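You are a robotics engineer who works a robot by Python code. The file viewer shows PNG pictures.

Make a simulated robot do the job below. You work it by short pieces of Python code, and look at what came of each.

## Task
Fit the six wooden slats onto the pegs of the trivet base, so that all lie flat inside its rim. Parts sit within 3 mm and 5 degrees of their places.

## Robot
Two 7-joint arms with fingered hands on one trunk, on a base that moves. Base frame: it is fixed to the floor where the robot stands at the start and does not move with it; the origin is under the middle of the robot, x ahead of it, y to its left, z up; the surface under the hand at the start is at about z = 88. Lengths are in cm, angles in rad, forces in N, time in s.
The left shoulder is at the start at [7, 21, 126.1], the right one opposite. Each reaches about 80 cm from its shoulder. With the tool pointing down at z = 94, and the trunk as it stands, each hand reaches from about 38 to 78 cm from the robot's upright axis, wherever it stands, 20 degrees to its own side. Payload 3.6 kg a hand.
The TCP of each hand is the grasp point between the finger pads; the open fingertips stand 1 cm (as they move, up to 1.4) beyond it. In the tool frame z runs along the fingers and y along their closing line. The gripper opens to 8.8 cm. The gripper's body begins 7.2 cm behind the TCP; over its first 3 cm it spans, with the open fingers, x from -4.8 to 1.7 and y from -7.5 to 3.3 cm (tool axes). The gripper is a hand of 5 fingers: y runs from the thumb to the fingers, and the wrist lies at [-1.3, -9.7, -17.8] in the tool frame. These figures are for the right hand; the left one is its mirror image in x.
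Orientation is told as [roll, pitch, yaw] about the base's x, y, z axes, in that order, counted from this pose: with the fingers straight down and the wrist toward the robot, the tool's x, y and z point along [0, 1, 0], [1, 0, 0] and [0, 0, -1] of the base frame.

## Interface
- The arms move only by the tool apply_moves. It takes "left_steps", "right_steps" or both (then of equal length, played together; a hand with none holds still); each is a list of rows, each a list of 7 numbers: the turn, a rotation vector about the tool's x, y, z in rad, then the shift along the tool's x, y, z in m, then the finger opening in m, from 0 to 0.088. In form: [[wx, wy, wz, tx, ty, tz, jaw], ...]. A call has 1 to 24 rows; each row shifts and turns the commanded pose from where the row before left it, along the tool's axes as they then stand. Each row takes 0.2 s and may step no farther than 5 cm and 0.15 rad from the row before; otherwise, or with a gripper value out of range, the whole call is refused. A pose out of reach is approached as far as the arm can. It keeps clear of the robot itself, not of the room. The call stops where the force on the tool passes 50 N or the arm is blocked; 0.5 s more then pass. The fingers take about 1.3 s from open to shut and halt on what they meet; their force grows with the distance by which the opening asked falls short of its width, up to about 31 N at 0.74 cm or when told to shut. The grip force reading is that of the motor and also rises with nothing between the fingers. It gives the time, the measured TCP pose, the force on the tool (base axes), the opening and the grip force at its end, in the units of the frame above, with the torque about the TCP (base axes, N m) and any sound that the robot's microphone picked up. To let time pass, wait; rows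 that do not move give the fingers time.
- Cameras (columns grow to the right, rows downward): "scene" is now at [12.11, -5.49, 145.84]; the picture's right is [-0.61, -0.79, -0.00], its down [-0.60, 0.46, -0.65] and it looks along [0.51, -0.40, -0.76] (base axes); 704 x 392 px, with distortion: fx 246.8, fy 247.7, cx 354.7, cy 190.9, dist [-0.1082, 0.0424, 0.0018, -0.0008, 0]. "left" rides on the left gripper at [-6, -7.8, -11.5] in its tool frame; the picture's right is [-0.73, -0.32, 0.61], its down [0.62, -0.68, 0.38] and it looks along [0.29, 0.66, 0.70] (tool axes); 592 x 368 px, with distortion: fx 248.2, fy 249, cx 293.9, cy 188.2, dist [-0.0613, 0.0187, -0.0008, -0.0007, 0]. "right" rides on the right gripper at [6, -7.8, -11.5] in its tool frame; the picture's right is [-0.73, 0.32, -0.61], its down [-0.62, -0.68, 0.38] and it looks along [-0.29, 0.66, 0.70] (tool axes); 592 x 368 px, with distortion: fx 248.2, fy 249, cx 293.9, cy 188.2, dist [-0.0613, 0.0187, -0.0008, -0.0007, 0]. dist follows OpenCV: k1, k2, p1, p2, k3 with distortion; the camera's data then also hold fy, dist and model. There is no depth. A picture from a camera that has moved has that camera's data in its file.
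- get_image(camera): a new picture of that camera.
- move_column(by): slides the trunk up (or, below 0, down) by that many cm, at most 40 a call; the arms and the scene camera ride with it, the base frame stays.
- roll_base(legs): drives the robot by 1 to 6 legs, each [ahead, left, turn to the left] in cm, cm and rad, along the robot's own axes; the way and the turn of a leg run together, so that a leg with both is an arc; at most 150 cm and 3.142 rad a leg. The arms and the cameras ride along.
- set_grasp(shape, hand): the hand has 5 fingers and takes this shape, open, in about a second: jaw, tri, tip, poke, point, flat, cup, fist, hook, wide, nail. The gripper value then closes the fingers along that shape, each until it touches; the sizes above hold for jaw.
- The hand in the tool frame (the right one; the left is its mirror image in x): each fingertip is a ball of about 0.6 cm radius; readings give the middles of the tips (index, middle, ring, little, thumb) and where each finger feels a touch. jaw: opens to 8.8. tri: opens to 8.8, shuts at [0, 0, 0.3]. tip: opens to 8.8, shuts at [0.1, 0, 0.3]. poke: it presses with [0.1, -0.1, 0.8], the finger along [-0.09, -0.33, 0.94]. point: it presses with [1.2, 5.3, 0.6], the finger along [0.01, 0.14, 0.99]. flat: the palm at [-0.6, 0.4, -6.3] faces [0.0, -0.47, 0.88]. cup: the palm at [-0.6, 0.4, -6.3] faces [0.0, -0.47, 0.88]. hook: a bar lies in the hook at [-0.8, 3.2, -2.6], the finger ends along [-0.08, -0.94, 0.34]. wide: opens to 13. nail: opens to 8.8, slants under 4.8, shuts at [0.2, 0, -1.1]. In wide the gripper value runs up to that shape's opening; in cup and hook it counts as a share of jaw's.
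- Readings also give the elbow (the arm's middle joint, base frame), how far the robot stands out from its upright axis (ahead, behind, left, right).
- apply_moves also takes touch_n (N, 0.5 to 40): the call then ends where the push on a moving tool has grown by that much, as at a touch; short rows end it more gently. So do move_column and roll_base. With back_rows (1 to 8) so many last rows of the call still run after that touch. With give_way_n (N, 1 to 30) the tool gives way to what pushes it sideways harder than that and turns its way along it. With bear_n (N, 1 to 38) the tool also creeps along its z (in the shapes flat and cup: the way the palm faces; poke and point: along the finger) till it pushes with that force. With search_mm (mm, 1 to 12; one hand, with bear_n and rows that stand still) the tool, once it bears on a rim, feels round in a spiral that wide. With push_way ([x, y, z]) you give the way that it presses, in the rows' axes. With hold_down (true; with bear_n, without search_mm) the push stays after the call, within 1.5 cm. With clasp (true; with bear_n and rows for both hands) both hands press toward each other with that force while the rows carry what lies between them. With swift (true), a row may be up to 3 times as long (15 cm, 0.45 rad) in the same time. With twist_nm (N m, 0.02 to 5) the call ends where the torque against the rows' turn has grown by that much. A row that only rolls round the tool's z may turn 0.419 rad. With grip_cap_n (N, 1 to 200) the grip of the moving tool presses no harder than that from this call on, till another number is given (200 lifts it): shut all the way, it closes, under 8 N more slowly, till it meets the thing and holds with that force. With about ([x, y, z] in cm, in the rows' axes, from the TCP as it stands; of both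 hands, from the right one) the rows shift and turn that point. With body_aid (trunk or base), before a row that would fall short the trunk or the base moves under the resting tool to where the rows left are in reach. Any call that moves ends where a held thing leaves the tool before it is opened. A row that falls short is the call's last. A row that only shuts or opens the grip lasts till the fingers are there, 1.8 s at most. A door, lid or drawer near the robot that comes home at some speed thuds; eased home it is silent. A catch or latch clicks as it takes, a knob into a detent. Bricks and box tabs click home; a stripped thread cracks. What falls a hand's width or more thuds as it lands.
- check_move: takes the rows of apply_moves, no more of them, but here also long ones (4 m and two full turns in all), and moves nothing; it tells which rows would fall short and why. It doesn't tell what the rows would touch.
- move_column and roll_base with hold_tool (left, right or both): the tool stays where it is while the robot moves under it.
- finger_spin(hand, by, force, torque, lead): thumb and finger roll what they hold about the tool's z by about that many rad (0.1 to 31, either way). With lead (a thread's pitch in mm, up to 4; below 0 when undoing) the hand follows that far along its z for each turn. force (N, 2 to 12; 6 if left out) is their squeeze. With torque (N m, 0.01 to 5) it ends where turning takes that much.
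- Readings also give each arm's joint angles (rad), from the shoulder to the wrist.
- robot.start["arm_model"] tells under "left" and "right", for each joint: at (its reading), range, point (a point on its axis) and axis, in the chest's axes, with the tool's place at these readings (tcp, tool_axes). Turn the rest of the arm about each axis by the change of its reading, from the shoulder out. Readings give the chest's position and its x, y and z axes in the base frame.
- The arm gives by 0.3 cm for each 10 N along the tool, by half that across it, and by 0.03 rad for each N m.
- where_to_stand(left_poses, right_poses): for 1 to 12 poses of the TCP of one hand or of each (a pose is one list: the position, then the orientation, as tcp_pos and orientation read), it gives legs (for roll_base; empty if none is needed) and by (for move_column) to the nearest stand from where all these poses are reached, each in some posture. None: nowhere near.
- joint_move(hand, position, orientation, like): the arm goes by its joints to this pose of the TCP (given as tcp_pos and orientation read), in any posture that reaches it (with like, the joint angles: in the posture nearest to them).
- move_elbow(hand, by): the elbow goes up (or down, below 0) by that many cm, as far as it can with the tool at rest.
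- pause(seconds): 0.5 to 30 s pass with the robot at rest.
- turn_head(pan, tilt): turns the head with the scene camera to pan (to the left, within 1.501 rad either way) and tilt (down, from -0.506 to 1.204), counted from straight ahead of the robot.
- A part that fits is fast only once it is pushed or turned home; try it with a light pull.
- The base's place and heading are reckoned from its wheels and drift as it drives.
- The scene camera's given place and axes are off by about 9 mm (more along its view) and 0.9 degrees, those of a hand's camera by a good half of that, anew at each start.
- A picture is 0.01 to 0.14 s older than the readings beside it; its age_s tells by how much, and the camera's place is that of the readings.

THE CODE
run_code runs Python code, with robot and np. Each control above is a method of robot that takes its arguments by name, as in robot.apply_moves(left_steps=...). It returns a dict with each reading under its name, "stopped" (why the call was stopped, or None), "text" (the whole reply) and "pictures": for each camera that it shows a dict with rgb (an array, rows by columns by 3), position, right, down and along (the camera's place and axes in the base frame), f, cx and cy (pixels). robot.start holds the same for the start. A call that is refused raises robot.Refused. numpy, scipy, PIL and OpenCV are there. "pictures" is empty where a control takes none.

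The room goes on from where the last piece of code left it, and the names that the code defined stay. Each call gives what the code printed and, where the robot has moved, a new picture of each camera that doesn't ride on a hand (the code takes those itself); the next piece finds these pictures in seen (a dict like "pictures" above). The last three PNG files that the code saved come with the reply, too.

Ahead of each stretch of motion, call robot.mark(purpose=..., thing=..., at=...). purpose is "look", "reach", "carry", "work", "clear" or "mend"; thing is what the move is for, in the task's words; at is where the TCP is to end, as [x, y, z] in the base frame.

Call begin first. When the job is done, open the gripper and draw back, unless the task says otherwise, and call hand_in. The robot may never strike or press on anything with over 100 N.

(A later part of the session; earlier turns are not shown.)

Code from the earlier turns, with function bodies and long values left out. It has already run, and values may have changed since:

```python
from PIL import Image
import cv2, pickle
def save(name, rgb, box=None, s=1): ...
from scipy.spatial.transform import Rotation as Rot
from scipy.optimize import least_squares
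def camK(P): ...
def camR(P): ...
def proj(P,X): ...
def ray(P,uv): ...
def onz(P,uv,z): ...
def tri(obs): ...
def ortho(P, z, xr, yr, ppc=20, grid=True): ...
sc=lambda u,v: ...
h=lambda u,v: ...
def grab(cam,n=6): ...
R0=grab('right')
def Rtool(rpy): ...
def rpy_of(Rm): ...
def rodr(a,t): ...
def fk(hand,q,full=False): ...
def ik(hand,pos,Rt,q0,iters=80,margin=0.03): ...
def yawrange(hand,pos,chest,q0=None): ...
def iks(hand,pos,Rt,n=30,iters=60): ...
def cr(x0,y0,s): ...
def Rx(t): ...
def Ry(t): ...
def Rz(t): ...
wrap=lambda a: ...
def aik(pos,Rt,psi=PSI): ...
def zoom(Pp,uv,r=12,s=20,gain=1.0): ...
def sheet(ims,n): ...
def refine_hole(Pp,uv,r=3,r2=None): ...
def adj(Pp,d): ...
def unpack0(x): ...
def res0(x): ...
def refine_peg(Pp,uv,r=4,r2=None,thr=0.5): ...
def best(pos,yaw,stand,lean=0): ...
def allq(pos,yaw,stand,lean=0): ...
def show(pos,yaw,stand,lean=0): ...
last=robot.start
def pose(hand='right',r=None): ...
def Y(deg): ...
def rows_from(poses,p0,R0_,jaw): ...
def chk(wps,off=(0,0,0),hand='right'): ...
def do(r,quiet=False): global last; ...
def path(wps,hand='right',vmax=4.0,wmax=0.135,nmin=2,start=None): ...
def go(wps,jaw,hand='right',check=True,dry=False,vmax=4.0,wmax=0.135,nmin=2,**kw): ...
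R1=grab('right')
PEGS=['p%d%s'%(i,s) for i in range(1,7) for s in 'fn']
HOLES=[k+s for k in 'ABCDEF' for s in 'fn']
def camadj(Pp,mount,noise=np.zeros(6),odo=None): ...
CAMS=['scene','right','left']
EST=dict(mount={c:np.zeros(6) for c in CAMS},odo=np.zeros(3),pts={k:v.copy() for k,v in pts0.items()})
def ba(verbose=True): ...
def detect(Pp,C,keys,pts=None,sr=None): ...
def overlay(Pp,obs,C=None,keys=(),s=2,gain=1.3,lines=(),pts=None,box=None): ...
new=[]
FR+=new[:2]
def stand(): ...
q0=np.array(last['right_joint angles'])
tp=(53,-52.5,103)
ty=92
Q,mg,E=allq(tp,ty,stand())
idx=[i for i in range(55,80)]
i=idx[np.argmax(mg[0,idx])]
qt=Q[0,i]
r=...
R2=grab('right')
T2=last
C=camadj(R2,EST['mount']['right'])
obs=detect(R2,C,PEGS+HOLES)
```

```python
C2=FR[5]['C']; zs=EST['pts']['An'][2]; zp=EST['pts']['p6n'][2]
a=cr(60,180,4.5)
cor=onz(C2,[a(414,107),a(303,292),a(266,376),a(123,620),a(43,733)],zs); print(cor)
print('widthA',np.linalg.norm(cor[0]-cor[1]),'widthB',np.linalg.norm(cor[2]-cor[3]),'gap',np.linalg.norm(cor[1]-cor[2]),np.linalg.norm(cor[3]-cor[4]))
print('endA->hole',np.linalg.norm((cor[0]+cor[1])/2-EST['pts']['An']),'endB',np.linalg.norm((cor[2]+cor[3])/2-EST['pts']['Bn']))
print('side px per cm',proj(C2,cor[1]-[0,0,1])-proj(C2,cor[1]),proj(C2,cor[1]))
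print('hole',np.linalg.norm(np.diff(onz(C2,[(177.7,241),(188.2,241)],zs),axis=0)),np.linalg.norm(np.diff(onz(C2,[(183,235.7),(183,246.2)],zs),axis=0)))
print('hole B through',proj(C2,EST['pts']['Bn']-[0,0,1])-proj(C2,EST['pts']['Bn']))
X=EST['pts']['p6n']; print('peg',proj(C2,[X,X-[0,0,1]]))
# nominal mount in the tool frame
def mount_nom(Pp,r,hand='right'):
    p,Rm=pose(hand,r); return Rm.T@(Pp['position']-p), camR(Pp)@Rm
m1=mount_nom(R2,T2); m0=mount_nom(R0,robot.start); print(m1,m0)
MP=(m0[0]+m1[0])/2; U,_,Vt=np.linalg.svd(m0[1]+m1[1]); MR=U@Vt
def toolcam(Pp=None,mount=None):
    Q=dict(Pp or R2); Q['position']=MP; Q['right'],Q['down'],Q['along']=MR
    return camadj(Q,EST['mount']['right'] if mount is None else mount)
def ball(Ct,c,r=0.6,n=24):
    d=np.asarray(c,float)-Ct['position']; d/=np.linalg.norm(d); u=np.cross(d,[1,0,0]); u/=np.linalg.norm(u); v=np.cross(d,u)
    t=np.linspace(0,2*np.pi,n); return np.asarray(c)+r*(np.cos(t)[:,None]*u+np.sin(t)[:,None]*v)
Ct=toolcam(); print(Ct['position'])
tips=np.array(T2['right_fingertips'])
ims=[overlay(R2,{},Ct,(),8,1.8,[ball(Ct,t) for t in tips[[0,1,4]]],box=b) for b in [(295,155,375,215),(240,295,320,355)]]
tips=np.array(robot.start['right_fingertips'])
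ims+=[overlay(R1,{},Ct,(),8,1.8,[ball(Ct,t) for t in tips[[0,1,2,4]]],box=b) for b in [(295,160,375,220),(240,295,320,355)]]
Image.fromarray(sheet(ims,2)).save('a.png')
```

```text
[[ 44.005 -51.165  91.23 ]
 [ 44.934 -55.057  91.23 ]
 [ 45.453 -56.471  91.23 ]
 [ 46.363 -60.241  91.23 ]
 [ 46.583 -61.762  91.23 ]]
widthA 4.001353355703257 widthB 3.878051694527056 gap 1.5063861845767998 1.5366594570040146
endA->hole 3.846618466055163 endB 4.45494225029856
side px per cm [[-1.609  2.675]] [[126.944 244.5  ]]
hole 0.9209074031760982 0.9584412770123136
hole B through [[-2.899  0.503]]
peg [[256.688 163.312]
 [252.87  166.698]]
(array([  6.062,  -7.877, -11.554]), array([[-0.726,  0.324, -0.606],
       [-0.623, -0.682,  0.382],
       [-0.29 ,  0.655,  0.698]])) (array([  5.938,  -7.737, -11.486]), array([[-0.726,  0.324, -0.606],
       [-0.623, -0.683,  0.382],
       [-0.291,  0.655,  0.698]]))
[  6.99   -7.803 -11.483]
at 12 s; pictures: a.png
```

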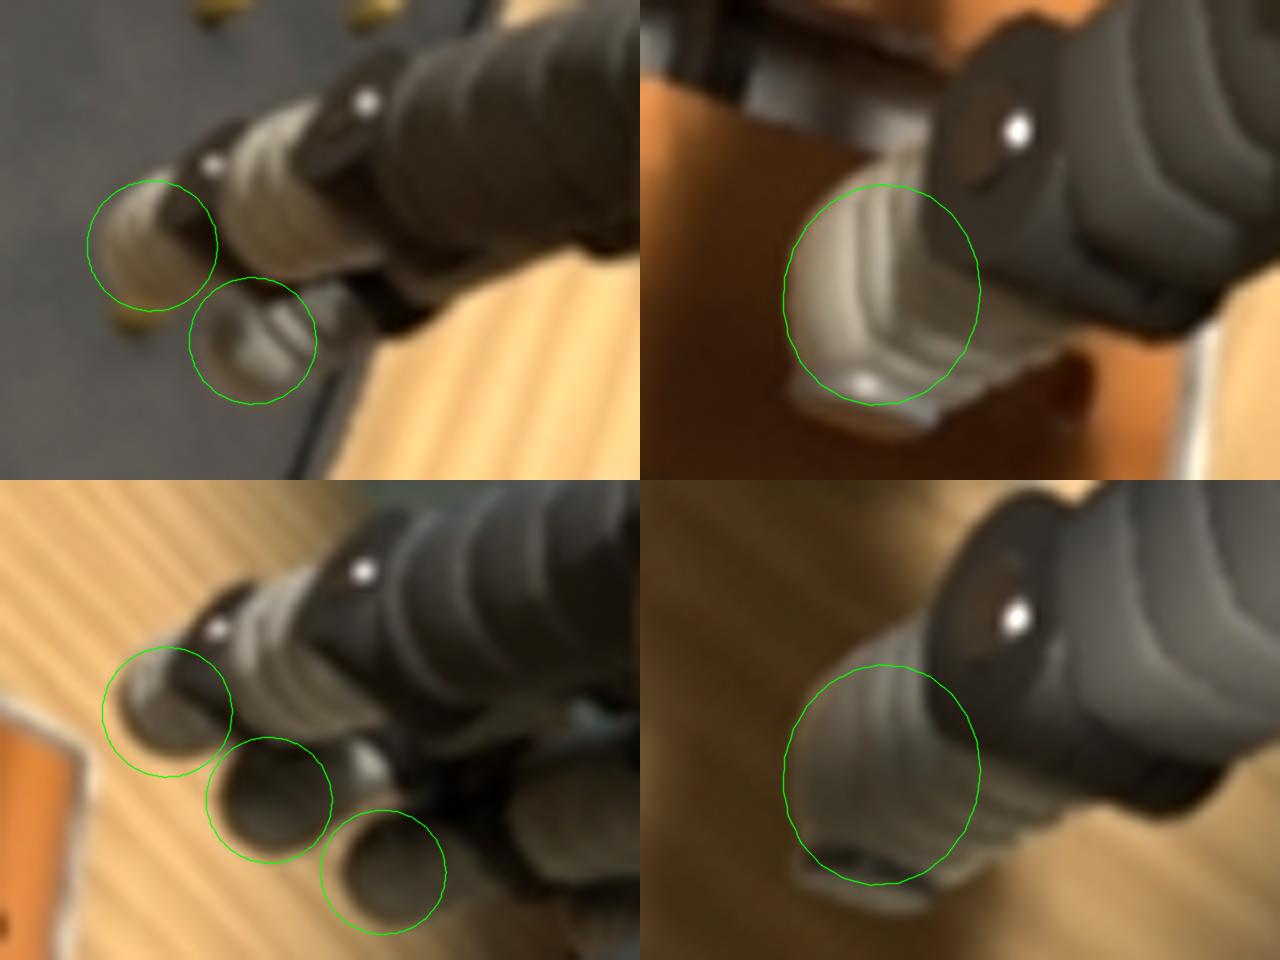

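```python
MP=np.array([6,-7.8,-11.5])
a=cr(295,160,8)
TIPOBS=[(np.array(robot.start['right_fingertips'][i]),np.array(a(u,v-480))) for i,(u,v) in enumerate([(176,701),(278,795),(397,867)])]
def ba(verbose=True):
    names=sorted({k for f in FR for k in f['obs']}); nf=len(FR)
    x0=np.r_[np.concatenate([EST['mount'][c] for c in CAMS]),EST['odo'],EST['pts']['p1f'][2],EST['pts']['Af'][2],
             np.concatenate([EST['pts'][k][:2] for k in names]),np.concatenate([f.get('noise',np.zeros(6)) for f in FR])]
    o=23+2*len(names)
    def un(x):
        pts={k:np.r_[x[23+2*i:25+2*i],x[21] if k[0]=='p' else x[22]] for i,k in enumerate(names)}
        cams=[camadj(f['P'],x[6*CAMS.index(f['cam']):][:6],x[o+6*i:o+6*i+6],x[18:21] if f['ep']==0 else None) for i,f in enumerate(FR)]
        return cams,pts
    def res(x):
        cams,pts=un(x); r=[]
        for c,f in zip(cams,FR):
            ks=list(f['obs']); X=np.array([pts[k] for k in ks]); dist=np.linalg.norm(X-c['position'],axis=1)
            sg=np.hypot(0.15,0.015*248/dist)[:,None]
            r.append(((proj(c,X)-np.array([f['obs'][k] for k in ks]))/sg).ravel())
        r.append(x[:21]/np.r_[[.6]*3,[.01]*3,[.45]*3,[.006]*3,[.45]*3,[.006]*3,.5,.5,.01])
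        r.append(x[o:]/np.tile([.07]*3+[.0013]*3,nf))
        Ct=toolcam(None,x[6:12]); r.append(((proj(Ct,[t[0] for t in TIPOBS])-np.array([t[1] for t in TIPOBS]))/1.5).ravel())
        for fn in EXTRA: r.append(np.atleast_1d(fn(x,pts)))
        return np.concatenate(r)
    s=least_squares(res,x0,loss='soft_l1',f_scale=2.0,x_scale='jac'); x=s.x
    cams,pts=un(x); EST['pts'].update(pts); EST['odo']=x[18:21]
    for i,c in enumerate(CAMS): EST['mount'][c]=x[6*i:6*i+6]
    for i,f in enumerate(FR): f['noise']=x[o+6*i:o+6*i+6]; f['C']=cams[i]
    sd=np.sqrt(np.diag(np.linalg.inv(s.jac.T@s.jac)))
    if verbose:
        for i,c in enumerate(CAMS): print(c,x[6*i:6*i+6],'+-',sd[6*i:6*i+6])
        print('cam in tool',toolcam()['position'],'odo',x[18:21],'zpeg %.2f zslat %.2f'%(x[21],x[22]),sd[21:25])
        for i,f in enumerate(FR):
            ks=list(f['obs']); e=proj(f['C'],[pts[k] for k in ks])-np.array([f['obs'][k] for k in ks]); en=np.linalg.norm(e,axis=1)
            print(i,f['cam'],len(ks),'rms %.2f worst %s %.2f'%(np.sqrt(np.mean(e**2)),ks[en.argmax()],en.max()),f['noise'])
        for k in ['p1','p2','p3','p4','p5','p6']+list('ABCDEF'):
            a_,b_=EST['pts'][k+'f'],EST['pts'][k+'n']; d=a_-b_; print(k,a_[:2],b_[:2],round(np.linalg.norm(d),2),round(np.degrees(np.arctan2(d[1],d[0])),2))
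EXTRA=[]
ba()
d=EST['pts']['Af']-EST['pts']['An']; d/=np.linalg.norm(d); cA=EST['pts']['An']+6.15*d; yA=np.degrees(np.arctan2(d[1],d[0]))+90
print(cA,yA)
r=go([(cA[0],cA[1],cA[2]+3.0,yA)],0.044,vmax=3.0)
print(r['right_fingertips'])
R3=grab('right'); T3=last
C=camadj(R3,EST['mount']['right']); obs=detect(R3,C,PEGS+HOLES)
Image.fromarray(overlay(R3,obs,C,PEGS+HOLES,2)).save('a.png')
```

```text
scene [ 0.114  0.152 -0.021  0.004  0.005  0.015] +- [0.204 0.183 0.243 0.002 0.003 0.003]
right [-0.83  -0.563 -0.189  0.006  0.009 -0.007] +- [0.067 0.077 0.111 0.003 0.002 0.003]
left [ 0.323 -0.651  0.213  0.002  0.001 -0.007] +- [0.217 0.248 0.194 0.005 0.005 0.005]
cam in tool [  7.009  -7.808 -11.343] odo [ 0.054 -0.339  0.   ] zpeg 90.22 zslat 91.13 [0.21  0.217 0.143 0.115]
0 scene 24 rms 0.14 worst Fn 0.40 [-0.027 -0.003  0.011 -0.    -0.    -0.   ]
1 right 21 rms 0.13 worst An 0.54 [ 0.018  0.008 -0.04   0.     0.001  0.   ]
2 left 5 rms 0.05 worst p4f 0.08 [ 0.01  -0.012 -0.003 -0.    -0.     0.   ]
3 scene 20 rms 0.13 worst Cf 0.53 [ 0.025  0.003 -0.012  0.     0.     0.   ]
4 right 17 rms 0.13 worst Cf 0.66 [-0.015  0.003  0.066  0.    -0.     0.002]
5 right 12 rms 0.13 worst An 0.48 [-0.01   0.001 -0.018  0.001 -0.    -0.002]
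p1 [ 61.843 -16.948] [ 49.611 -16.379] 12.25 -2.66
p2 [ 61.438 -21.285] [ 45.665 -20.574] 15.79 -2.58
p3 [ 57.696 -25.468] [ 47.848 -25.002] 9.86 -2.71
p4 [ 62.599 -30.052] [ 48.057 -29.375] 14.56 -2.66
p5 [ 59.094 -34.232] [ 45.689 -33.63 ] 13.42 -2.57
p6 [ 60.479 -38.636] [ 49.442 -38.145] 11.05 -2.55
A [ 62.452 -48.701] [ 48.183 -52.166] 14.68 13.65
B [ 63.316 -54.131] [ 50.221 -57.317] 13.48 13.68
C [ 65.196 -59.415] [ 49.639 -62.99 ] 15.96 12.94
D [ 64.659 -65.005] [ 53.85  -67.638] 11.13 13.69
E [ 63.987 -70.736] [ 52.086 -73.655] 12.25 13.78
F [ 63.9   -76.299] [ 54.118 -78.455] 10.02 12.43
[ 54.16  -50.715  91.127] 103.65181438183846
stopped=None; time=13.7; tcp_pos=[54.24, -50.92, 94.14]; orientation=[0.005, -0.002, 1.811]; force=[0.1, -0.3, -0.6]; torque=[0.0, 0.0, -0.02]; gripper_width=4.3; grasp_force=0.0; joint angles=[1.553, 0.998, -2.039, 1.319, 2.4, -1.175, -1.827]; elbow=[31.62, -64.94, 124.87]; chest position=[6.21, -19.28, 126.56]
   >> right joints allow a turn about the tool's z of : [1.047, -0.698]
[[0.61, 2.77, 0.31], [-0.78, 2.68, 0.32], [-2.12, -0.52, -4.54], [-3.14, -0.65, -5.26], [-0.07, -2.87, 0.23]]
at 14 s; pictures: scene, a.png
```

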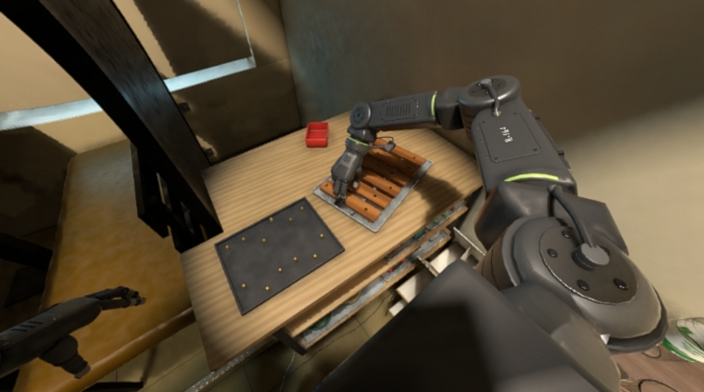

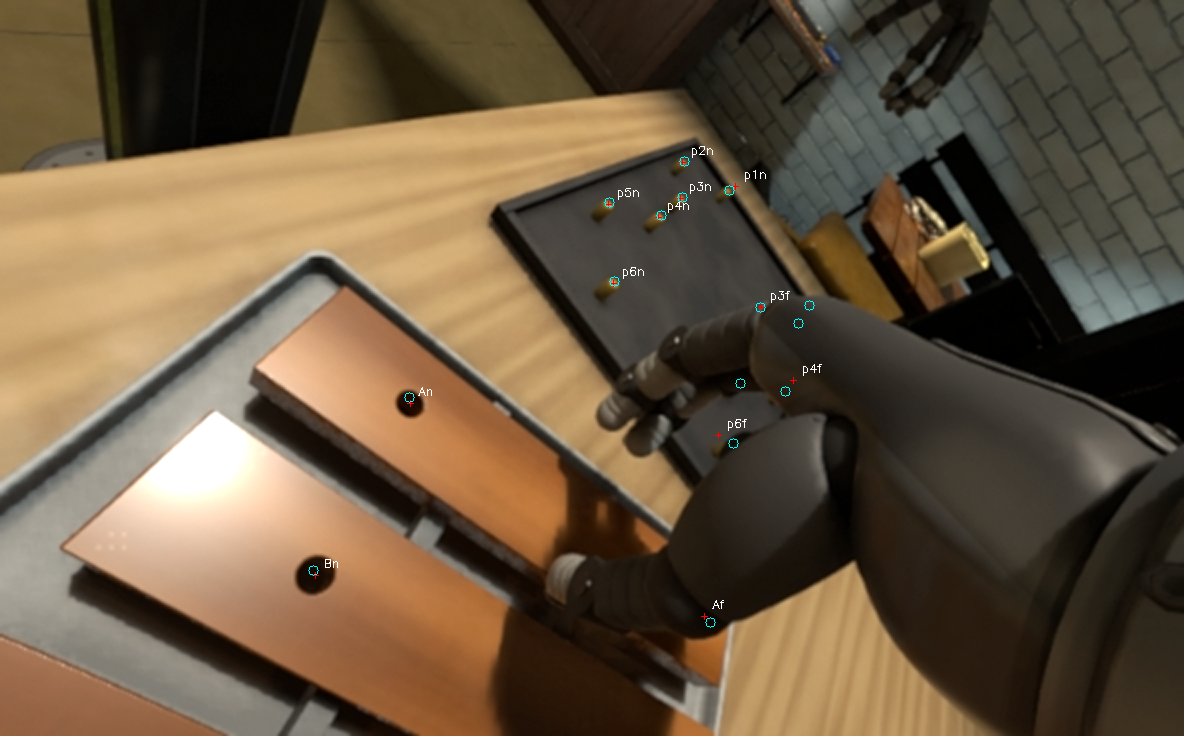

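```python
from scipy.ndimage import map_coordinates, gaussian_filter1d
def samp(img,uv):
    return np.stack([map_coordinates(img[...,c],[uv[...,1],uv[...,0]],order=1,mode='nearest') for c in range(3)],-1)
def edge_search(Pp,uv,nrm,rng_px,thr=3.0,mode=None):
    """strongest colour step along the normal (pointing off the slat's top). returns points, ok"""
    img=Pp['rgb'].astype(float); s=np.arange(-rng_px-3,rng_px+3.01,0.25); tg=np.c_[-nrm[:,1],nrm[:,0]]
    prof=np.mean([samp(img,uv[:,None]+nrm[:,None]*s[None,:,None]+o*tg[:,None]) for o in (-1,0,1)],0)
    g=gaussian_filter1d(prof,3,axis=1,order=1)*4
    m=np.linalg.norm(g,axis=2) if mode is None else -g[...,0]
    m=m*np.exp(-0.5*(s/(1.5*rng_px))**2)
    mm=m.copy(); mm[:,np.abs(s)>rng_px]=-1; j=mm.argmax(1); i=np.arange(len(uv))
    y0,y1,y2=m[i,j-1],m[i,j],m[i,j+1]; den=y0-2*y1+y2; off=np.where(den<-1e-9,0.5*(y0-y2)/np.where(den<-1e-9,den,-1),0)
    H,W_=img.shape[:2]
    ok=(y1>thr)&(np.abs(s[j])<rng_px-0.1)&(uv[:,0]>4)&(uv[:,0]<W_-5)&(uv[:,1]>4)&(uv[:,1]<H-5)
    return uv+nrm*(s[j]+0.25*np.clip(off,-1,1))[:,None],ok
def fit_hole(Pp,C,X,rad=0.46):
    X=np.array(X,float); t=np.linspace(0,2*np.pi,32,endpoint=False); dirs=np.c_[np.cos(t),np.sin(t),0*t]
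    ppc=248/np.linalg.norm(X-C['position'])
    for it,rg in enumerate((max(2,0.3*ppc),max(1.5,0.15*ppc),1.5)):
        P3=X+rad*dirs; uv=proj(C,P3); tg=proj(C,P3+0.01*np.cross([0,0,1],dirs))-uv; n=np.c_[tg[:,1],-tg[:,0]]; n/=np.linalg.norm(n,axis=1,keepdims=True)
        n*=np.sign(np.sum(n*(proj(C,X)-uv),1))[:,None]
        e,ok=edge_search(Pp,uv,n,rg,2.0,'dark')
        if ok.sum()<14: return None
        q=onz(C,e[ok],X[2])[:,:2]
        s=least_squares(lambda x:np.linalg.norm(q-x[:2],axis=1)-x[2],[X[0],X[1],rad],loss='cauchy',f_scale=0.02); X[:2]=s.x[:2]; rad=s.x[2]
    return X,rad,np.median(np.abs(s.fun)),ok.sum()
def fit_line(Pp,C,A,B,out,n=20,rg=4):
    """edge from A to B (3D, top plane), out = outward dir. returns plane points"""
    P3=np.linspace(A,B,n)
    for r_ in (rg,2):
        uv=proj(C,P3); tg=proj(C,P3+0.01*(B-A)/np.linalg.norm(B-A))-uv; nn=np.c_[tg[:,1],-tg[:,0]]; nn/=np.linalg.norm(nn,axis=1,keepdims=True)
        nn*=np.sign(np.sum(nn*(proj(C,P3+0.05*out)-uv),1))[:,None]
        e,ok=edge_search(Pp,uv,nn,r_)
        q=onz(C,e[ok],A[2]); al=(B-A)/np.linalg.norm(B-A); u=(q-A)@al; v=(q-A)@out
        s=least_squares(lambda x:x[0]+x[1]*u-v,[np.median(v),0],loss='cauchy',f_scale=0.02)
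        ua=np.linspace(0,np.linalg.norm(B-A),n); P3=A+ua[:,None]*al+(s.x[0]+s.x[1]*ua)[:,None]*out
    return P3[0],P3[-1],np.median(np.abs(s.fun)),ok.sum()
def isect(l1,l2):
    t=np.linalg.solve(np.c_[(l1[1]-l1[0])[:2],-(l2[1]-l2[0])[:2]],(l2[0]-l1[0])[:2]); return l1[0]+t[0]*(l1[1]-l1[0])
obs3={k:obs[k] for k in ('p2n','p3n','p4n','p5n','p6n','An','Bn')}
FR.append(dict(cam='right',P=R3,ep=1,obs=obs3)); ba(False)
NEAR={'A':3.85,'B':4.5}
for rep in range(2):
  for fi in (4,5,6):
    f=FR[fi]; C=f['C']
    for k in 'AB':
        Xn=EST['pts'][k+'n']; d=EST['pts'][k+'f']-Xn; d/=np.linalg.norm(d); w=np.cross([0,0,1],d)
        hfit=fit_hole(f['P'],C,Xn); f['obs'][k+'n']=proj(C,hfit[0])[0]
        e0=Xn-NEAR[k]*d
        le=fit_line(f['P'],C,e0-1.6*w,e0+1.6*w,-d,12); ll=fit_line(f['P'],C,e0+1.97*w+.4*d,e0+1.97*w+7*d,w); lr=fit_line(f['P'],C,e0-1.97*w+.4*d,e0-1.97*w+7*d,-w)
        c1,c2=isect(le,ll),isect(le,lr)
        for nm,c in ((k+'c1',c1),(k+'c2',c2)): f['obs'][nm]=proj(C,c)[0]; EST['pts'].setdefault(nm,c)
        if rep: print(fi,k,'hole r %.3f'%hfit[1],'width %.3f'%np.linalg.norm(c1-c2),'end->hole %.3f'%((hfit[0]-(c1+c2)/2)@d),'hole lateral %.3f'%((hfit[0]-(c1+c2)/2)@w),'angles',[round(np.degrees(np.arctan2(*(l[1]-l[0])[[1,0]])),2) for l in (ll,lr,le)],[round(l[2],3) for l in (ll,lr,le)])
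  ba(rep==1)
Image.fromarray(overlay(R3,FR[6]['obs'],FR[6]['C'],list(FR[6]['obs']),4,1.0,box=(20,100,340,368))).save('a.png')
```

```text
4 A hole r 0.385 width 4.007 end->hole 4.030 hole lateral 0.021 angles [np.float64(13.66), np.float64(14.05), np.float64(103.99)] [np.float64(0.003), np.float64(0.004), np.float64(0.009)]
4 B hole r 0.397 width 4.314 end->hole 4.627 hole lateral 0.128 angles [np.float64(13.48), np.float64(13.74), np.float64(104.24)] [np.float64(0.026), np.float64(0.029), np.float64(0.002)]
5 A hole r 0.430 width 4.325 end->hole 3.926 hole lateral -0.158 angles [np.float64(13.94), np.float64(13.65), np.float64(102.46)] [np.float64(0.005), np.float64(0.005), np.float64(0.004)]
5 B hole r 0.443 width 3.966 end->hole 4.544 hole lateral 0.024 angles [np.float64(14.24), np.float64(13.62), np.float64(104.13)] [np.float64(0.018), np.float64(0.004), np.float64(0.006)]
6 A hole r 0.450 width 4.024 end->hole 3.998 hole lateral -0.010 angles [np.float64(13.74), np.float64(13.7), np.float64(105.91)] [np.float64(0.003), np.float64(0.001), np.float64(0.012)]
6 B hole r 0.467 width 3.975 end->hole 4.563 hole lateral -0.001 angles [np.float64(13.96), np.float64(13.47), np.float64(103.78)] [np.float64(0.008), np.float64(0.002), np.float64(0.002)]
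scene [ 0.107  0.314 -0.341  0.004  0.003  0.016] +- [0.198 0.173 0.2   0.002 0.003 0.003]
right [-0.82  -0.588 -0.251  0.005  0.008 -0.006] +- [0.064 0.072 0.101 0.003 0.002 0.003]
left [ 0.118 -0.579  0.327  0.002  0.    -0.007] +- [0.2   0.241 0.182 0.005 0.005 0.005]
cam in tool [  7.035  -7.828 -11.402] odo [-0.052 -0.223  0.001] zpeg 89.92 zslat 90.74 [0.148 0.15  0.063 0.068]
0 scene 24 rms 0.15 worst Fn 0.38 [-0.023 -0.002  0.018 -0.    -0.    -0.001]
1 right 21 rms 0.14 worst An 0.49 [ 0.01   0.005 -0.059  0.    -0.     0.001]
2 left 5 rms 0.05 worst p4f 0.09 [ 0.012 -0.007 -0.002 -0.    -0.     0.   ]
3 scene 20 rms 0.13 worst Cf 0.53 [ 0.017  0.004 -0.018  0.     0.     0.001]
4 right 21 rms 0.33 worst Bc2 1.45 [-0.007  0.009  0.075 -0.    -0.     0.003]
5 right 16 rms 0.62 worst Ac1 3.44 [ 0.028  0.002 -0.064  0.001 -0.001 -0.001]
6 right 11 rms 0.25 worst Ac2 0.80 [-0.038 -0.011  0.052 -0.     0.    -0.002]
p1 [ 61.975 -16.548] [ 49.633 -15.983] 12.35 -2.62
p2 [ 61.571 -20.924] [ 45.649 -20.219] 15.94 -2.53
p3 [ 57.797 -25.143] [ 47.857 -24.68 ] 9.95 -2.67
p4 [ 62.742 -29.761] [ 48.06  -29.093] 14.7 -2.6
p5 [ 59.208 -33.978] [ 45.688 -33.373] 13.53 -2.56
p6 [ 60.618 -38.417] [ 49.481 -37.925] 11.15 -2.53
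A [ 62.663 -48.569] [ 48.257 -52.088] 14.83 13.73
B [ 63.536 -54.05 ] [ 50.314 -57.308] 13.62 13.84
C [ 65.442 -59.387] [ 49.737 -63.006] 16.12 12.97
D [ 64.895 -65.024] [ 53.989 -67.694] 11.23 13.75
E [ 64.219 -70.809] [ 52.21  -73.747] 12.36 13.75
F [ 64.136 -76.423] [ 54.267 -78.613] 10.11 12.51
at 14 s; pictures: a.png
```

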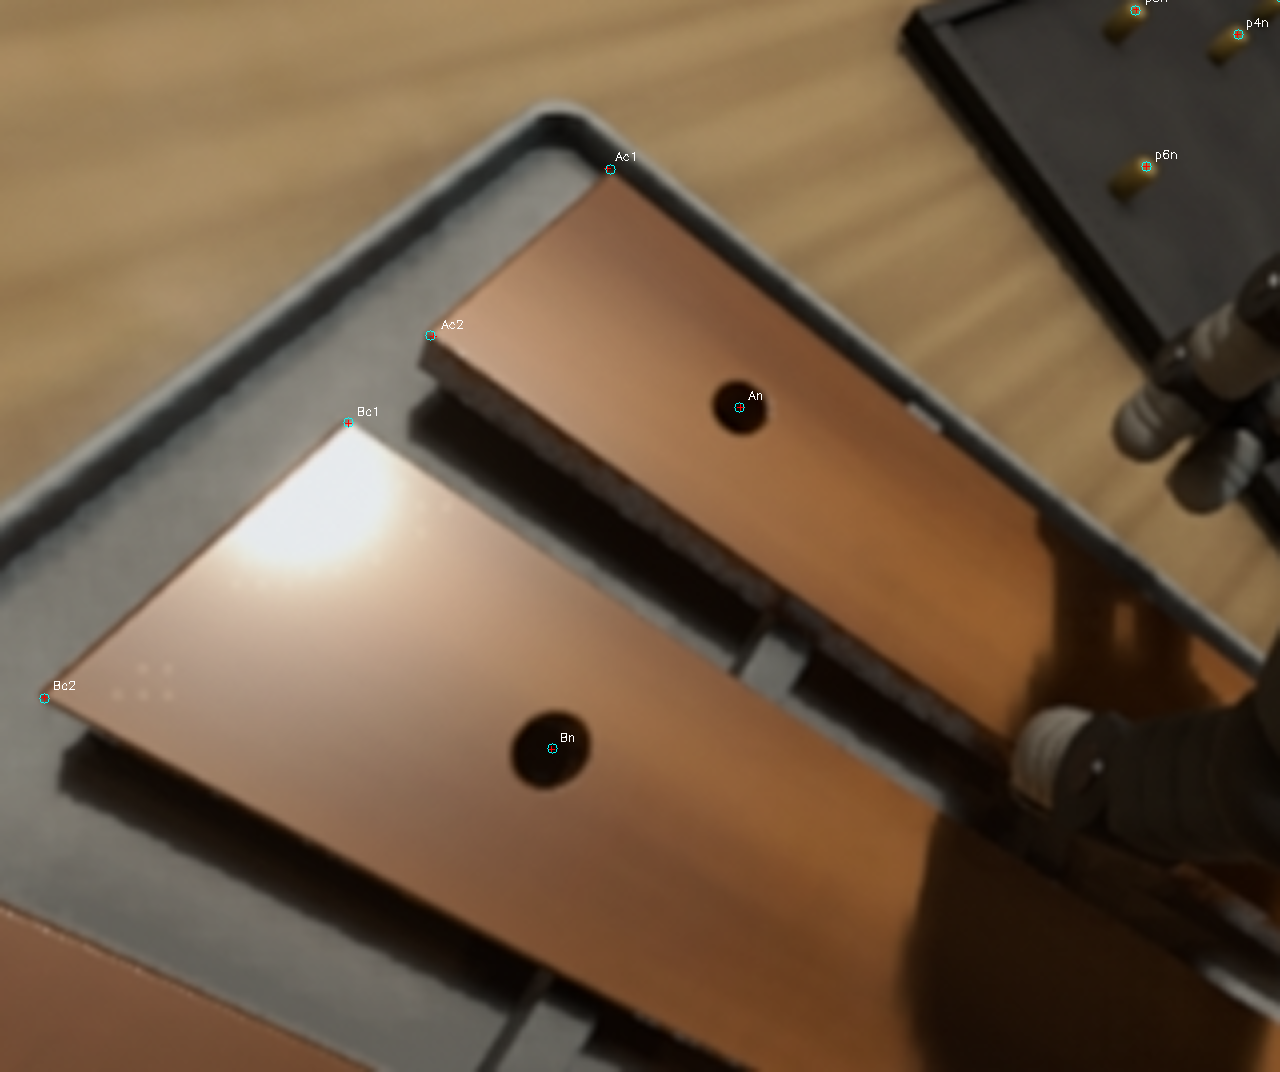

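```python
FR[5]['obs'].pop('Ac1'); FR[4]['obs'].pop('Bc2')
ba()
def tool_from_cam(C):
    Ct=toolcam(); Rm=camR(C).T@camR(Ct); return C['position']-Rm@Ct['position'],Rm
C3=FR[6]['C']; pt,Rt_=tool_from_cam(C3); print('tool',pt,rpy_of(Rt_),'reading',T3['right_tcp_pos'],T3['right_orientation'])
X=EST['pts']['Ac2']; print('side px/cm',proj(C3,X-[0,0,1])-proj(C3,X))
Pn=EST['pts']; d=Pn['Af']-Pn['An']; d/=np.linalg.norm(d); e=(Pn['Ac1']+Pn['Ac2'])/2; print('width',np.linalg.norm(Pn['Ac1']-Pn['Ac2']),np.linalg.norm(Pn['Bc1']-Pn['Bc2']),'end->An',(Pn['An']-e)@d,'gap',(Pn['Ac2']-Pn['Bc1'])@np.cross([0,0,1],d))
cA=Pn['An']+(10-(Pn['An']-e)@d)*d; print(cA,'in tool',Rt_.T@(cA-pt),Rt_.T@d)
Image.fromarray(ortho(FR[4]['C'],Pn['An'][2],(41,73),(-84,-44),30)).save('a.png')
```

```text
scene [ 0.098  0.301 -0.23   0.004  0.003  0.016] +- [0.198 0.173 0.199 0.002 0.003 0.003]
right [-0.832 -0.588 -0.21   0.005  0.009 -0.006] +- [0.063 0.072 0.101 0.003 0.002 0.003]
left [ 0.19  -0.613  0.324  0.002  0.    -0.007] +- [0.2   0.242 0.182 0.005 0.005 0.005]
cam in tool [  7.032  -7.805 -11.366] odo [-0.039 -0.251  0.001] zpeg 89.97 zslat 90.82 [0.146 0.147 0.063 0.063]
0 scene 24 rms 0.15 worst Fn 0.38 [-0.021 -0.007  0.014 -0.    -0.    -0.001]
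1 right 21 rms 0.13 worst An 0.51 [ 0.009  0.011 -0.056  0.     0.     0.001]
2 left 5 rms 0.05 worst p4f 0.09 [ 0.012 -0.009 -0.003 -0.    -0.     0.   ]
3 scene 20 rms 0.13 worst Cf 0.53 [ 0.016  0.009 -0.014  0.     0.     0.001]
4 right 20 rms 0.21 worst Bc1 0.79 [-0.005  0.003  0.096  0.     0.     0.003]
5 right 15 rms 0.11 worst Ac2 0.33 [ 0.038  0.008 -0.07   0.    -0.001 -0.001]
6 right 11 rms 0.22 worst Ac2 0.80 [-0.051 -0.017  0.04   0.    -0.    -0.002]
p1 [ 61.959 -16.648] [ 49.646 -16.085] 12.33 -2.61
p2 [ 61.555 -21.013] [ 45.673 -20.311] 15.9 -2.53
p3 [ 57.792 -25.223] [ 47.875 -24.762] 9.93 -2.66
p4 [ 62.728 -29.832] [ 48.078 -29.166] 14.67 -2.6
p5 [ 59.205 -34.04 ] [ 45.712 -33.437] 13.51 -2.56
p6 [ 60.607 -38.47 ] [ 49.492 -37.981] 11.13 -2.52
A [ 62.641 -48.602] [ 48.267 -52.109] 14.8 13.71
B [ 63.516 -54.072] [ 50.309 -57.296] 13.6 13.72
C [ 65.42  -59.397] [ 49.748 -63.01 ] 16.08 12.98
D [ 64.879 -65.026] [ 53.994 -67.69 ] 11.21 13.75
E [ 64.209 -70.802] [ 52.221 -73.735] 12.34 13.75
F [ 64.131 -76.409] [ 54.28  -78.596] 10.09 12.52
tool [ 54.161 -50.945  94.229] [ 0.006 -0.003  1.811] reading [54.24, -50.92, 94.14] [0.005, -0.002, 1.811]
side px/cm [[-2.249  6.912]]
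width 3.9791674312556142 3.9498541666627123 end->An 3.9729997159745185 gap 1.5632588940270828
[ 54.122 -50.68   90.824] in tool [-0.046  0.255  3.406] [-1.    -0.001 -0.006]
at 14 s; pictures: a.png
```

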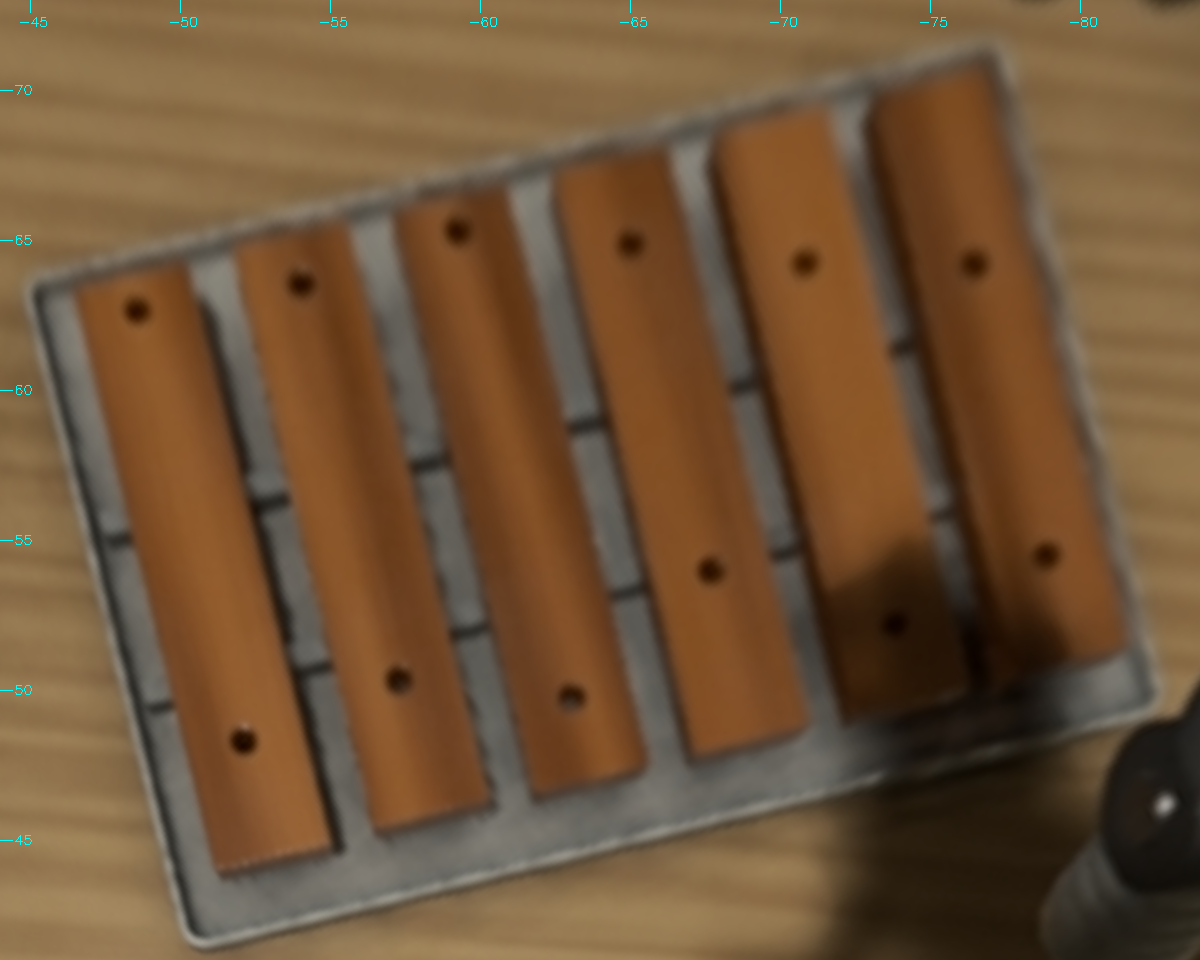

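```python
def rel(dt,dw=(0,0,0),jaw=0.044,n=3,fr=None,**kw):
    """relative move in tool axes, cm / rad"""
    fr=np.ones(n)/n if fr is None else np.array(fr)/np.sum(fr)
    rows=[[*map(float,np.array(dw)*f),*map(float,np.array(dt)*f/100),float(jaw)] for f in fr]
    return rows
rows=rel((0.0,0.35,1.4),n=2)+rel((0,0,1.95),fr=[1,0.7,0.3])
r=do(robot.apply_moves(right_steps=rows,touch_n=4))
print(r['right_fingertips'])
R4=grab('right'); T4=last
SL=dict(L=20.0,W=3.98,T=1.2)
def slat_fit(Pp,x0,hole_x,xr=(1.5,9.6),Ct=None,prior=(1,1,1,.05,.05,.1),rgs=(6,3,2),show=None,W=None,xr2=None):
    """pose of the slat's top face in the tool frame: x0=[x,y,z,rx,ry,rz]; +x end and hole at hole_x seen"""
    Ct=Ct or toolcam(); W=W or SL['W']; x=np.array(x0,float); xp=x.copy(); xr2=xr2 or xr
    M=[];Tn=[];Ou=[];Id=[]
    for u in np.linspace(*xr,24): M.append([u,-W/2,0]);Tn.append([1,0,0]);Ou.append([0,-1,0]);Id.append(0)
    for u in np.linspace(*xr2,24): M.append([u,W/2,0]);Tn.append([1,0,0]);Ou.append([0,1,0]);Id.append(1)
    for v in np.linspace(-W/2+.35,W/2-.35,12): M.append([10,v,0]);Tn.append([0,1,0]);Ou.append([1,0,0]);Id.append(2)
    for hx in np.atleast_1d(hole_x):
        for t in np.linspace(0,2*np.pi,20,endpoint=False): M.append([hx+.455*np.cos(t),.455*np.sin(t),0]);Tn.append([-np.sin(t),np.cos(t),0]);Ou.append([-np.cos(t),-np.sin(t),0]);Id.append(3)
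    M,Tn,Ou,Id=map(np.array,(M,Tn,Ou,Id))
    x=np.r_[x,0.,0.]  # + hole shift along the slat, hole radius change
    def W3(x,A): 
        return (A+(Id==3)[:,None]*(np.array([x[6],0,0])-x[7]*Ou))@Rot.from_rotvec(x[3:6]).as_matrix().T+x[:3]
    for rg in rgs:
        uv=proj(Ct,W3(x,M)); tg=proj(Ct,W3(x,M+.01*Tn))-uv; n=np.c_[tg[:,1],-tg[:,0]]; n/=np.linalg.norm(n,axis=1,keepdims=True)
        n*=np.sign(np.sum(n*(proj(Ct,W3(x,M+.03*Ou))-uv),1))[:,None]
        e,ok=edge_search(Pp,uv,n,rg)
        def rs(x): return np.r_[(np.sum((proj(Ct,W3(x,M))-e)*n,1)/0.25)[ok]*0.5,(x[:6]-xp)/np.array(prior),x[6]/0.1,x[7]/0.05]
        s=least_squares(rs,x,loss='cauchy',f_scale=1.0); x=s.x
    rr=np.sum((proj(Ct,W3(x,M))-e)*n,1)
    info=' '.join('%d:%d/%.2f'%(i,(ok&(Id==i)&(np.abs(rr)<.6)).sum(),np.median(np.abs(rr[ok&(Id==i)]))) for i in range(4))
    if show:
        Rm=Rot.from_rotvec(x[3:6]).as_matrix(); box=np.array([[10,-W/2,0],[10,W/2,0],[-10,W/2,0],[-10,-W/2,0],[10,-W/2,0]])@Rm.T+x[:3]
        bot=np.array([[10,-W/2,0],[10,-W/2,SL['T']],[-10,-W/2,SL['T']]])@Rm.T+x[:3]
        im=overlay(Pp,{},Ct,(),4,1.2,[box,bot],box=(80,100,400,368))
        for q,o_ in zip(e,ok): cv2.circle(im,(int((q[0]-80+.5)*4),int((q[1]-100+.5)*4)),2,(255,0,0) if o_ else (0,0,255),-1)
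        Image.fromarray(im).save(show)
    return x,info
Ct=toolcam()
C=camadj(R4,EST['mount']['right']); pt,Rt_=tool_from_cam(C); c0=Rt_.T@(cA-pt); print('predicted',c0)
x,info=slat_fit(R4,[*c0,0,0,0],6.03,show='a.png',prior=(1,1,1,.005,.005,.02),xr2=(3,9.6)); print(x,info)
```

```text
stopped=None; time=15.6; tcp_pos=[54.11, -50.65, 90.85]; orientation=[0.005, -0.002, 1.81]; force=[0.1, -0.1, 0.5]; torque=[-0.05, 0.0, 0.0]; gripper_width=4.37; grasp_force=0.0; joint angles=[1.459, 0.958, -2.016, 1.262, 2.407, -1.131, -1.874]; elbow=[32.49, -63.99, 122.99]; chest position=[6.23, -19.28, 126.56]
   >> right joints allow a turn about the tool's z of : [1.047, -0.873]
[[0.61, 2.77, 0.31], [-0.72, 2.83, 0.36], [-2.12, -0.52, -4.54], [-3.14, -0.65, -5.26], [-0.07, -2.87, 0.23]]
predicted [ 0.076 -0.198 -0.014]
[-0.112 -0.471 -0.642 -0.    -0.004  0.     0.224 -0.086] 0:24/0.04 1:24/0.05 2:12/0.15 3:6/0.83
at 16 s; pictures: scene, a.png
```

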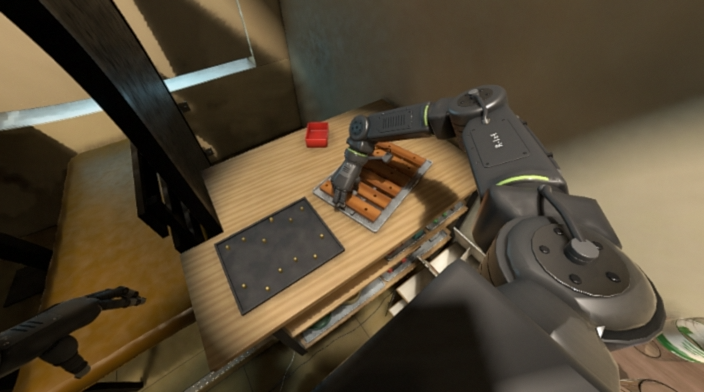

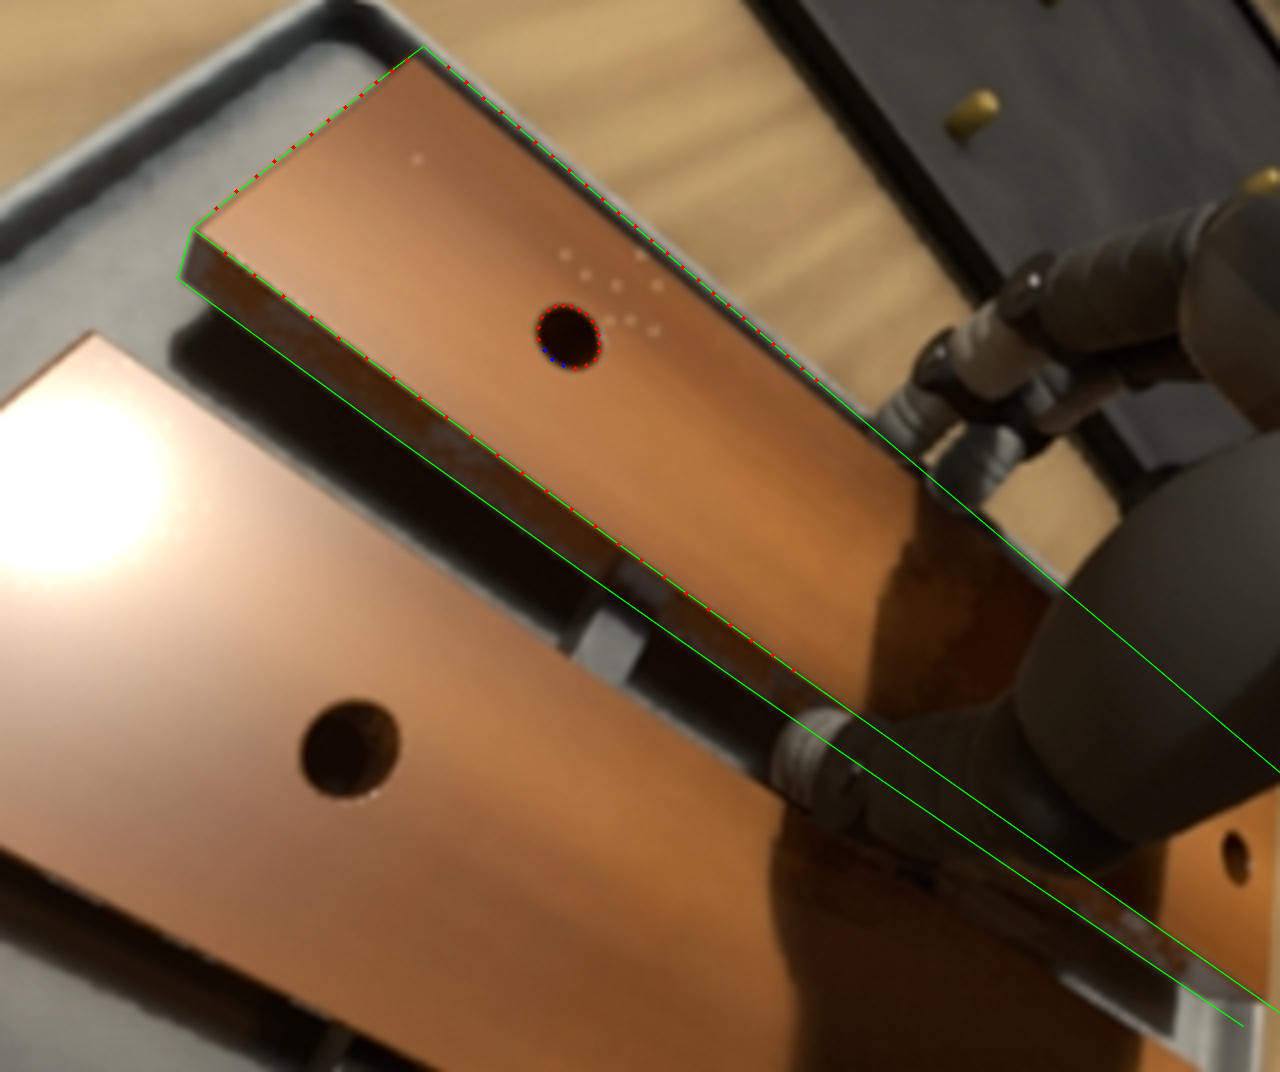

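```python
def edge_search(Pp,uv,nrm,rng_px,thr=2.5,mode=None):
    img=Pp['rgb'].astype(float); s=np.arange(-rng_px-3,rng_px+3.01,0.25); tg=np.c_[-nrm[:,1],nrm[:,0]]
    prof=np.mean([samp(img,uv[:,None]+nrm[:,None]*s[None,:,None]+o*tg[:,None]) for o in (-1,0,1)],0)
    g=gaussian_filter1d(prof,3,axis=1,order=1)*4
    if mode=='dark': m=-g[...,0]
    elif mode=='any': m=np.linalg.norm(g,axis=2)
    else: m=np.linalg.norm(g,axis=2)*np.clip(-(g[...,0]-g[...,2])/(0.25*np.linalg.norm(g,axis=2)+1e-6),0,1)
    m=m*np.exp(-0.5*(s/(2*rng_px))**2)
    mm=m.copy(); mm[:,np.abs(s)>rng_px]=-1; j=mm.argmax(1); i=np.arange(len(uv))
    y0,y1,y2=m[i,j-1],m[i,j],m[i,j+1]; den=y0-2*y1+y2; off=np.where(den<-1e-9,0.5*(y0-y2)/np.where(den<-1e-9,den,-1),0)
    H,W_=img.shape[:2]
    ok=(y1>thr)&(np.abs(s[j])<rng_px-0.1)&(uv[:,0]>4)&(uv[:,0]<W_-5)&(uv[:,1]>4)&(uv[:,1]<H-5)
    return uv+nrm*(s[j]+0.25*np.clip(off,-1,1))[:,None],ok
x,info=slat_fit(R4,[*c0,0,0,0],[6.03,-8.77],show='a.png',prior=(1,1,1,.005,.005,.02),xr2=(3,9.6),rgs=(5,3,2)); print(x,info)
x,info=slat_fit(R4,x[:6],[6.03,-8.77],prior=(1,1,1,.05,.05,.02),xr2=(3,9.6),rgs=(3,2)); print(x,info)
print(slat_fit(R3,[-0.046,0.255,3.406,0,0,0],[6.03],prior=(1,1,1,.005,.005,.02),xr2=(3,9.6),rgs=(3,2)))
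```

```text
[ 0.07  -0.15   0.015  0.004 -0.006  0.002 -0.029 -0.01 ] 0:24/0.07 1:24/0.02 2:12/0.06 3:40/0.14
[ 0.046 -0.181 -0.032  0.015 -0.002 -0.001  0.002 -0.011] 0:24/0.08 1:24/0.05 2:12/0.06 3:40/0.16
(array([-0.045,  0.247,  3.37 , -0.   ,  0.   , -0.005, -0.007, -0.009]), '0:24/0.07 1:21/0.05 2:8/0.27 3:20/0.06')
at 16 s; pictures: a.png
```

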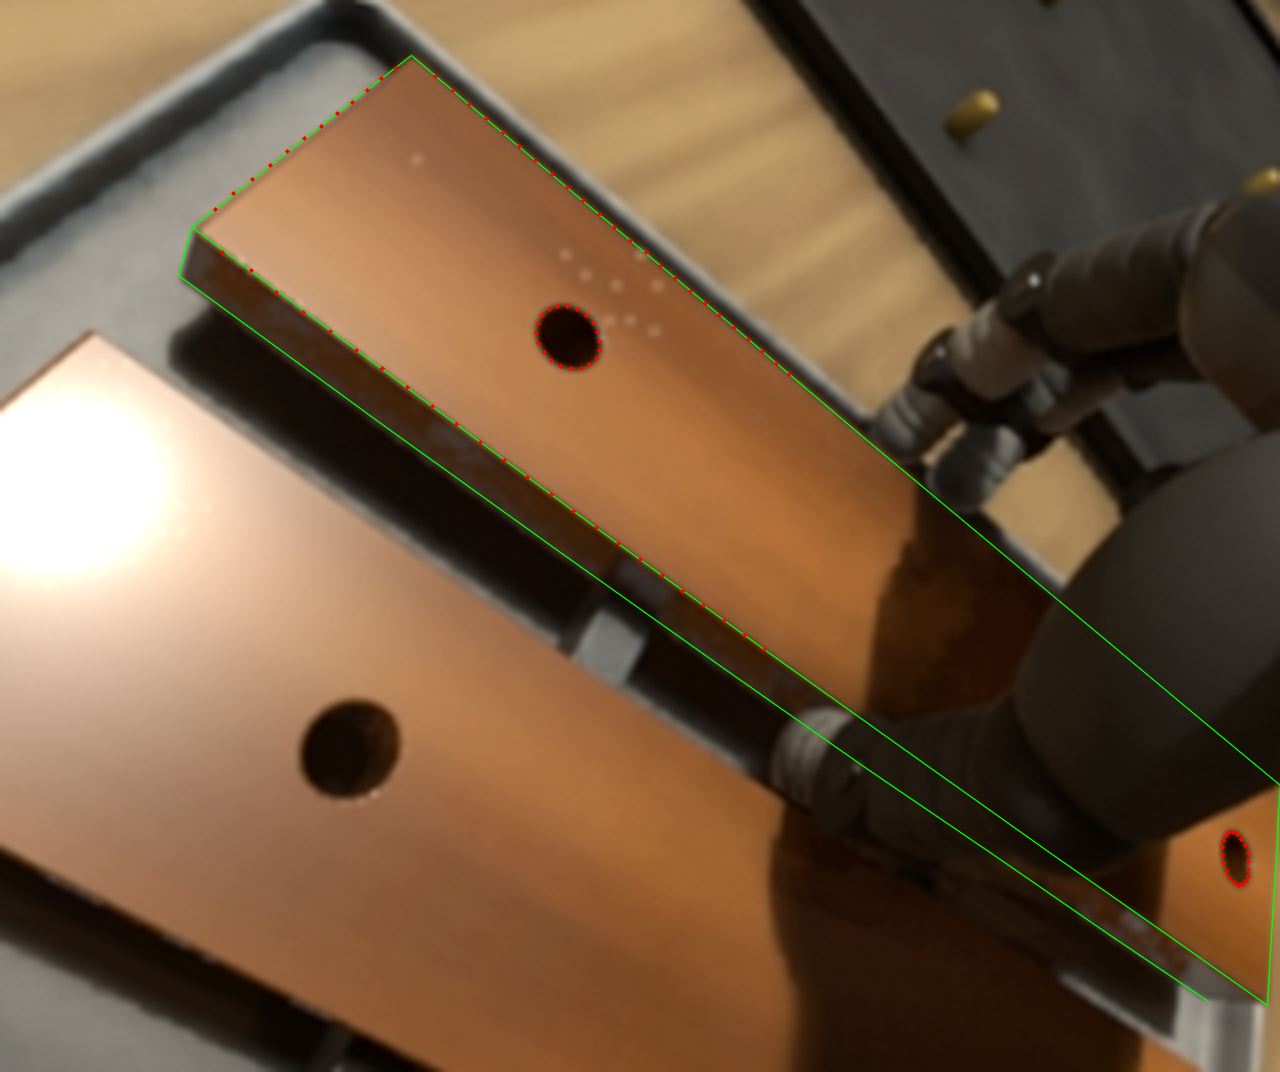

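```python
r=do(robot.apply_moves(right_steps=[[0,0,0,0,0,0,0.0]],grip_cap_n=15))
print(r['right_fingertips']); print(r['text'])
R5=grab('right'); T5=last
x,info=slat_fit(R5,x[:6],[6.03,-8.77],show='a.png',prior=(1,1,1,.05,.05,.05),xr2=(3,9.6),rgs=(5,3,2)); print(x,info)
```

```text
stopped=None; time=16.9; tcp_pos=[54.08, -50.67, 90.85]; orientation=[0.005, -0.002, 1.81]; force=[-0.1, -0.2, -0.1]; torque=[-0.02, 0.02, 0.02]; gripper_width=3.27; grasp_force=15.2; joint angles=[1.459, 0.96, -2.016, 1.262, 2.407, -1.131, -1.874]; elbow=[32.15, -63.93, 123.24]; chest position=[6.22, -19.27, 126.56]
   >> left_mean force : [0.06, -0.05, -0.06]
   >> right_mean force : [-0.1, -0.14, 0.35]
   >> right_touch : [[0.77, 2.06, 0.4], [-0.84, 1.99, 0.27], None, None, [0.0, -1.97, 0.31]]
   >> right joints allow a turn about the tool's z of : [1.047, -0.873]
[[0.75, 2.28, 0.4], [-0.79, 2.29, 0.33], [-2.16, -0.62, -5.04], [-2.97, -0.73, -5.55], [0.03, -2.42, 0.27]]
time: 16.9
left_tcp_pos: [48.97, 2.76, 101.91]
left_orientation: [-0.002, 0.0, -0.87]
left_force: [-0.7, 1.4, 0.2]
left_mean force: [0.06, -0.05, -0.06]
left_torque: [0.01, 0.02, -0.02]
left_gripper_width: 8.75
left_grasp_force: 0.2
left_shape: jaw
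left_fingertips: [[-0.44, 4.85, 0.15], [0.87, 5.01, 0.27], [2.32, 5.01, 0.07], [3.64, 4.84, -1.62], [0.06, -5.0, 0.08]]
left_joint angles: [1.497, 1.342, -1.728, 2.197, 1.422, -0.75, 0.002]
left_elbow: [22.68, 30.92, 125.55]
right_tcp_pos: [54.08, -50.67, 90.85]
right_orientation: [0.005, -0.002, 1.81]
right_force: [-0.1, -0.2, -0.1]
right_mean force: [-0.1, -0.14, 0.35]
right_torque: [-0.02, 0.02, 0.02]
right_gripper_width: 3.27
right_grasp_force: 15.2
right_shape: tri
right_fingertips: [[0.75, 2.28, 0.4], [-0.79, 2.29, 0.33], [-2.16, -0.62, -5.04], [-2.97, -0.73, -5.55], [0.03, -2.42, 0.27]]
right_touch: [[0.77, 2.06, 0.4], [-0.84, 1.99, 0.27], -, -, [0.0, -1.97, 0.31]]
right_joint angles: [1.459, 0.96, -2.016, 1.262, 2.407, -1.131, -1.874]
right_elbow: [32.15, -63.93, 123.24]
right joints allow a turn about the tool's z of: [1.047, -0.873]
trunk travel left (down, up): [-80.1, 13.9]
robot x, y, heading: [6.1, -19.39, -0.002]
stands out: [56.3, 26.7, 57.0, 51.7]
chest position: [6.22, -19.27, 126.56]
chest axes: [[1.0, -0.0024, -0.0025], [0.0024, 1.0, 0.0], [0.0025, -0.0001, 1.0]]
head pan, tilt: [-0.656, 0.862]
[ 0.042  0.045 -0.014 -0.005 -0.005  0.008 -0.018 -0.011] 0:24/0.06 1:24/0.15 2:12/0.11 3:40/0.22
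at 17 s; pictures: scene, a.png
```

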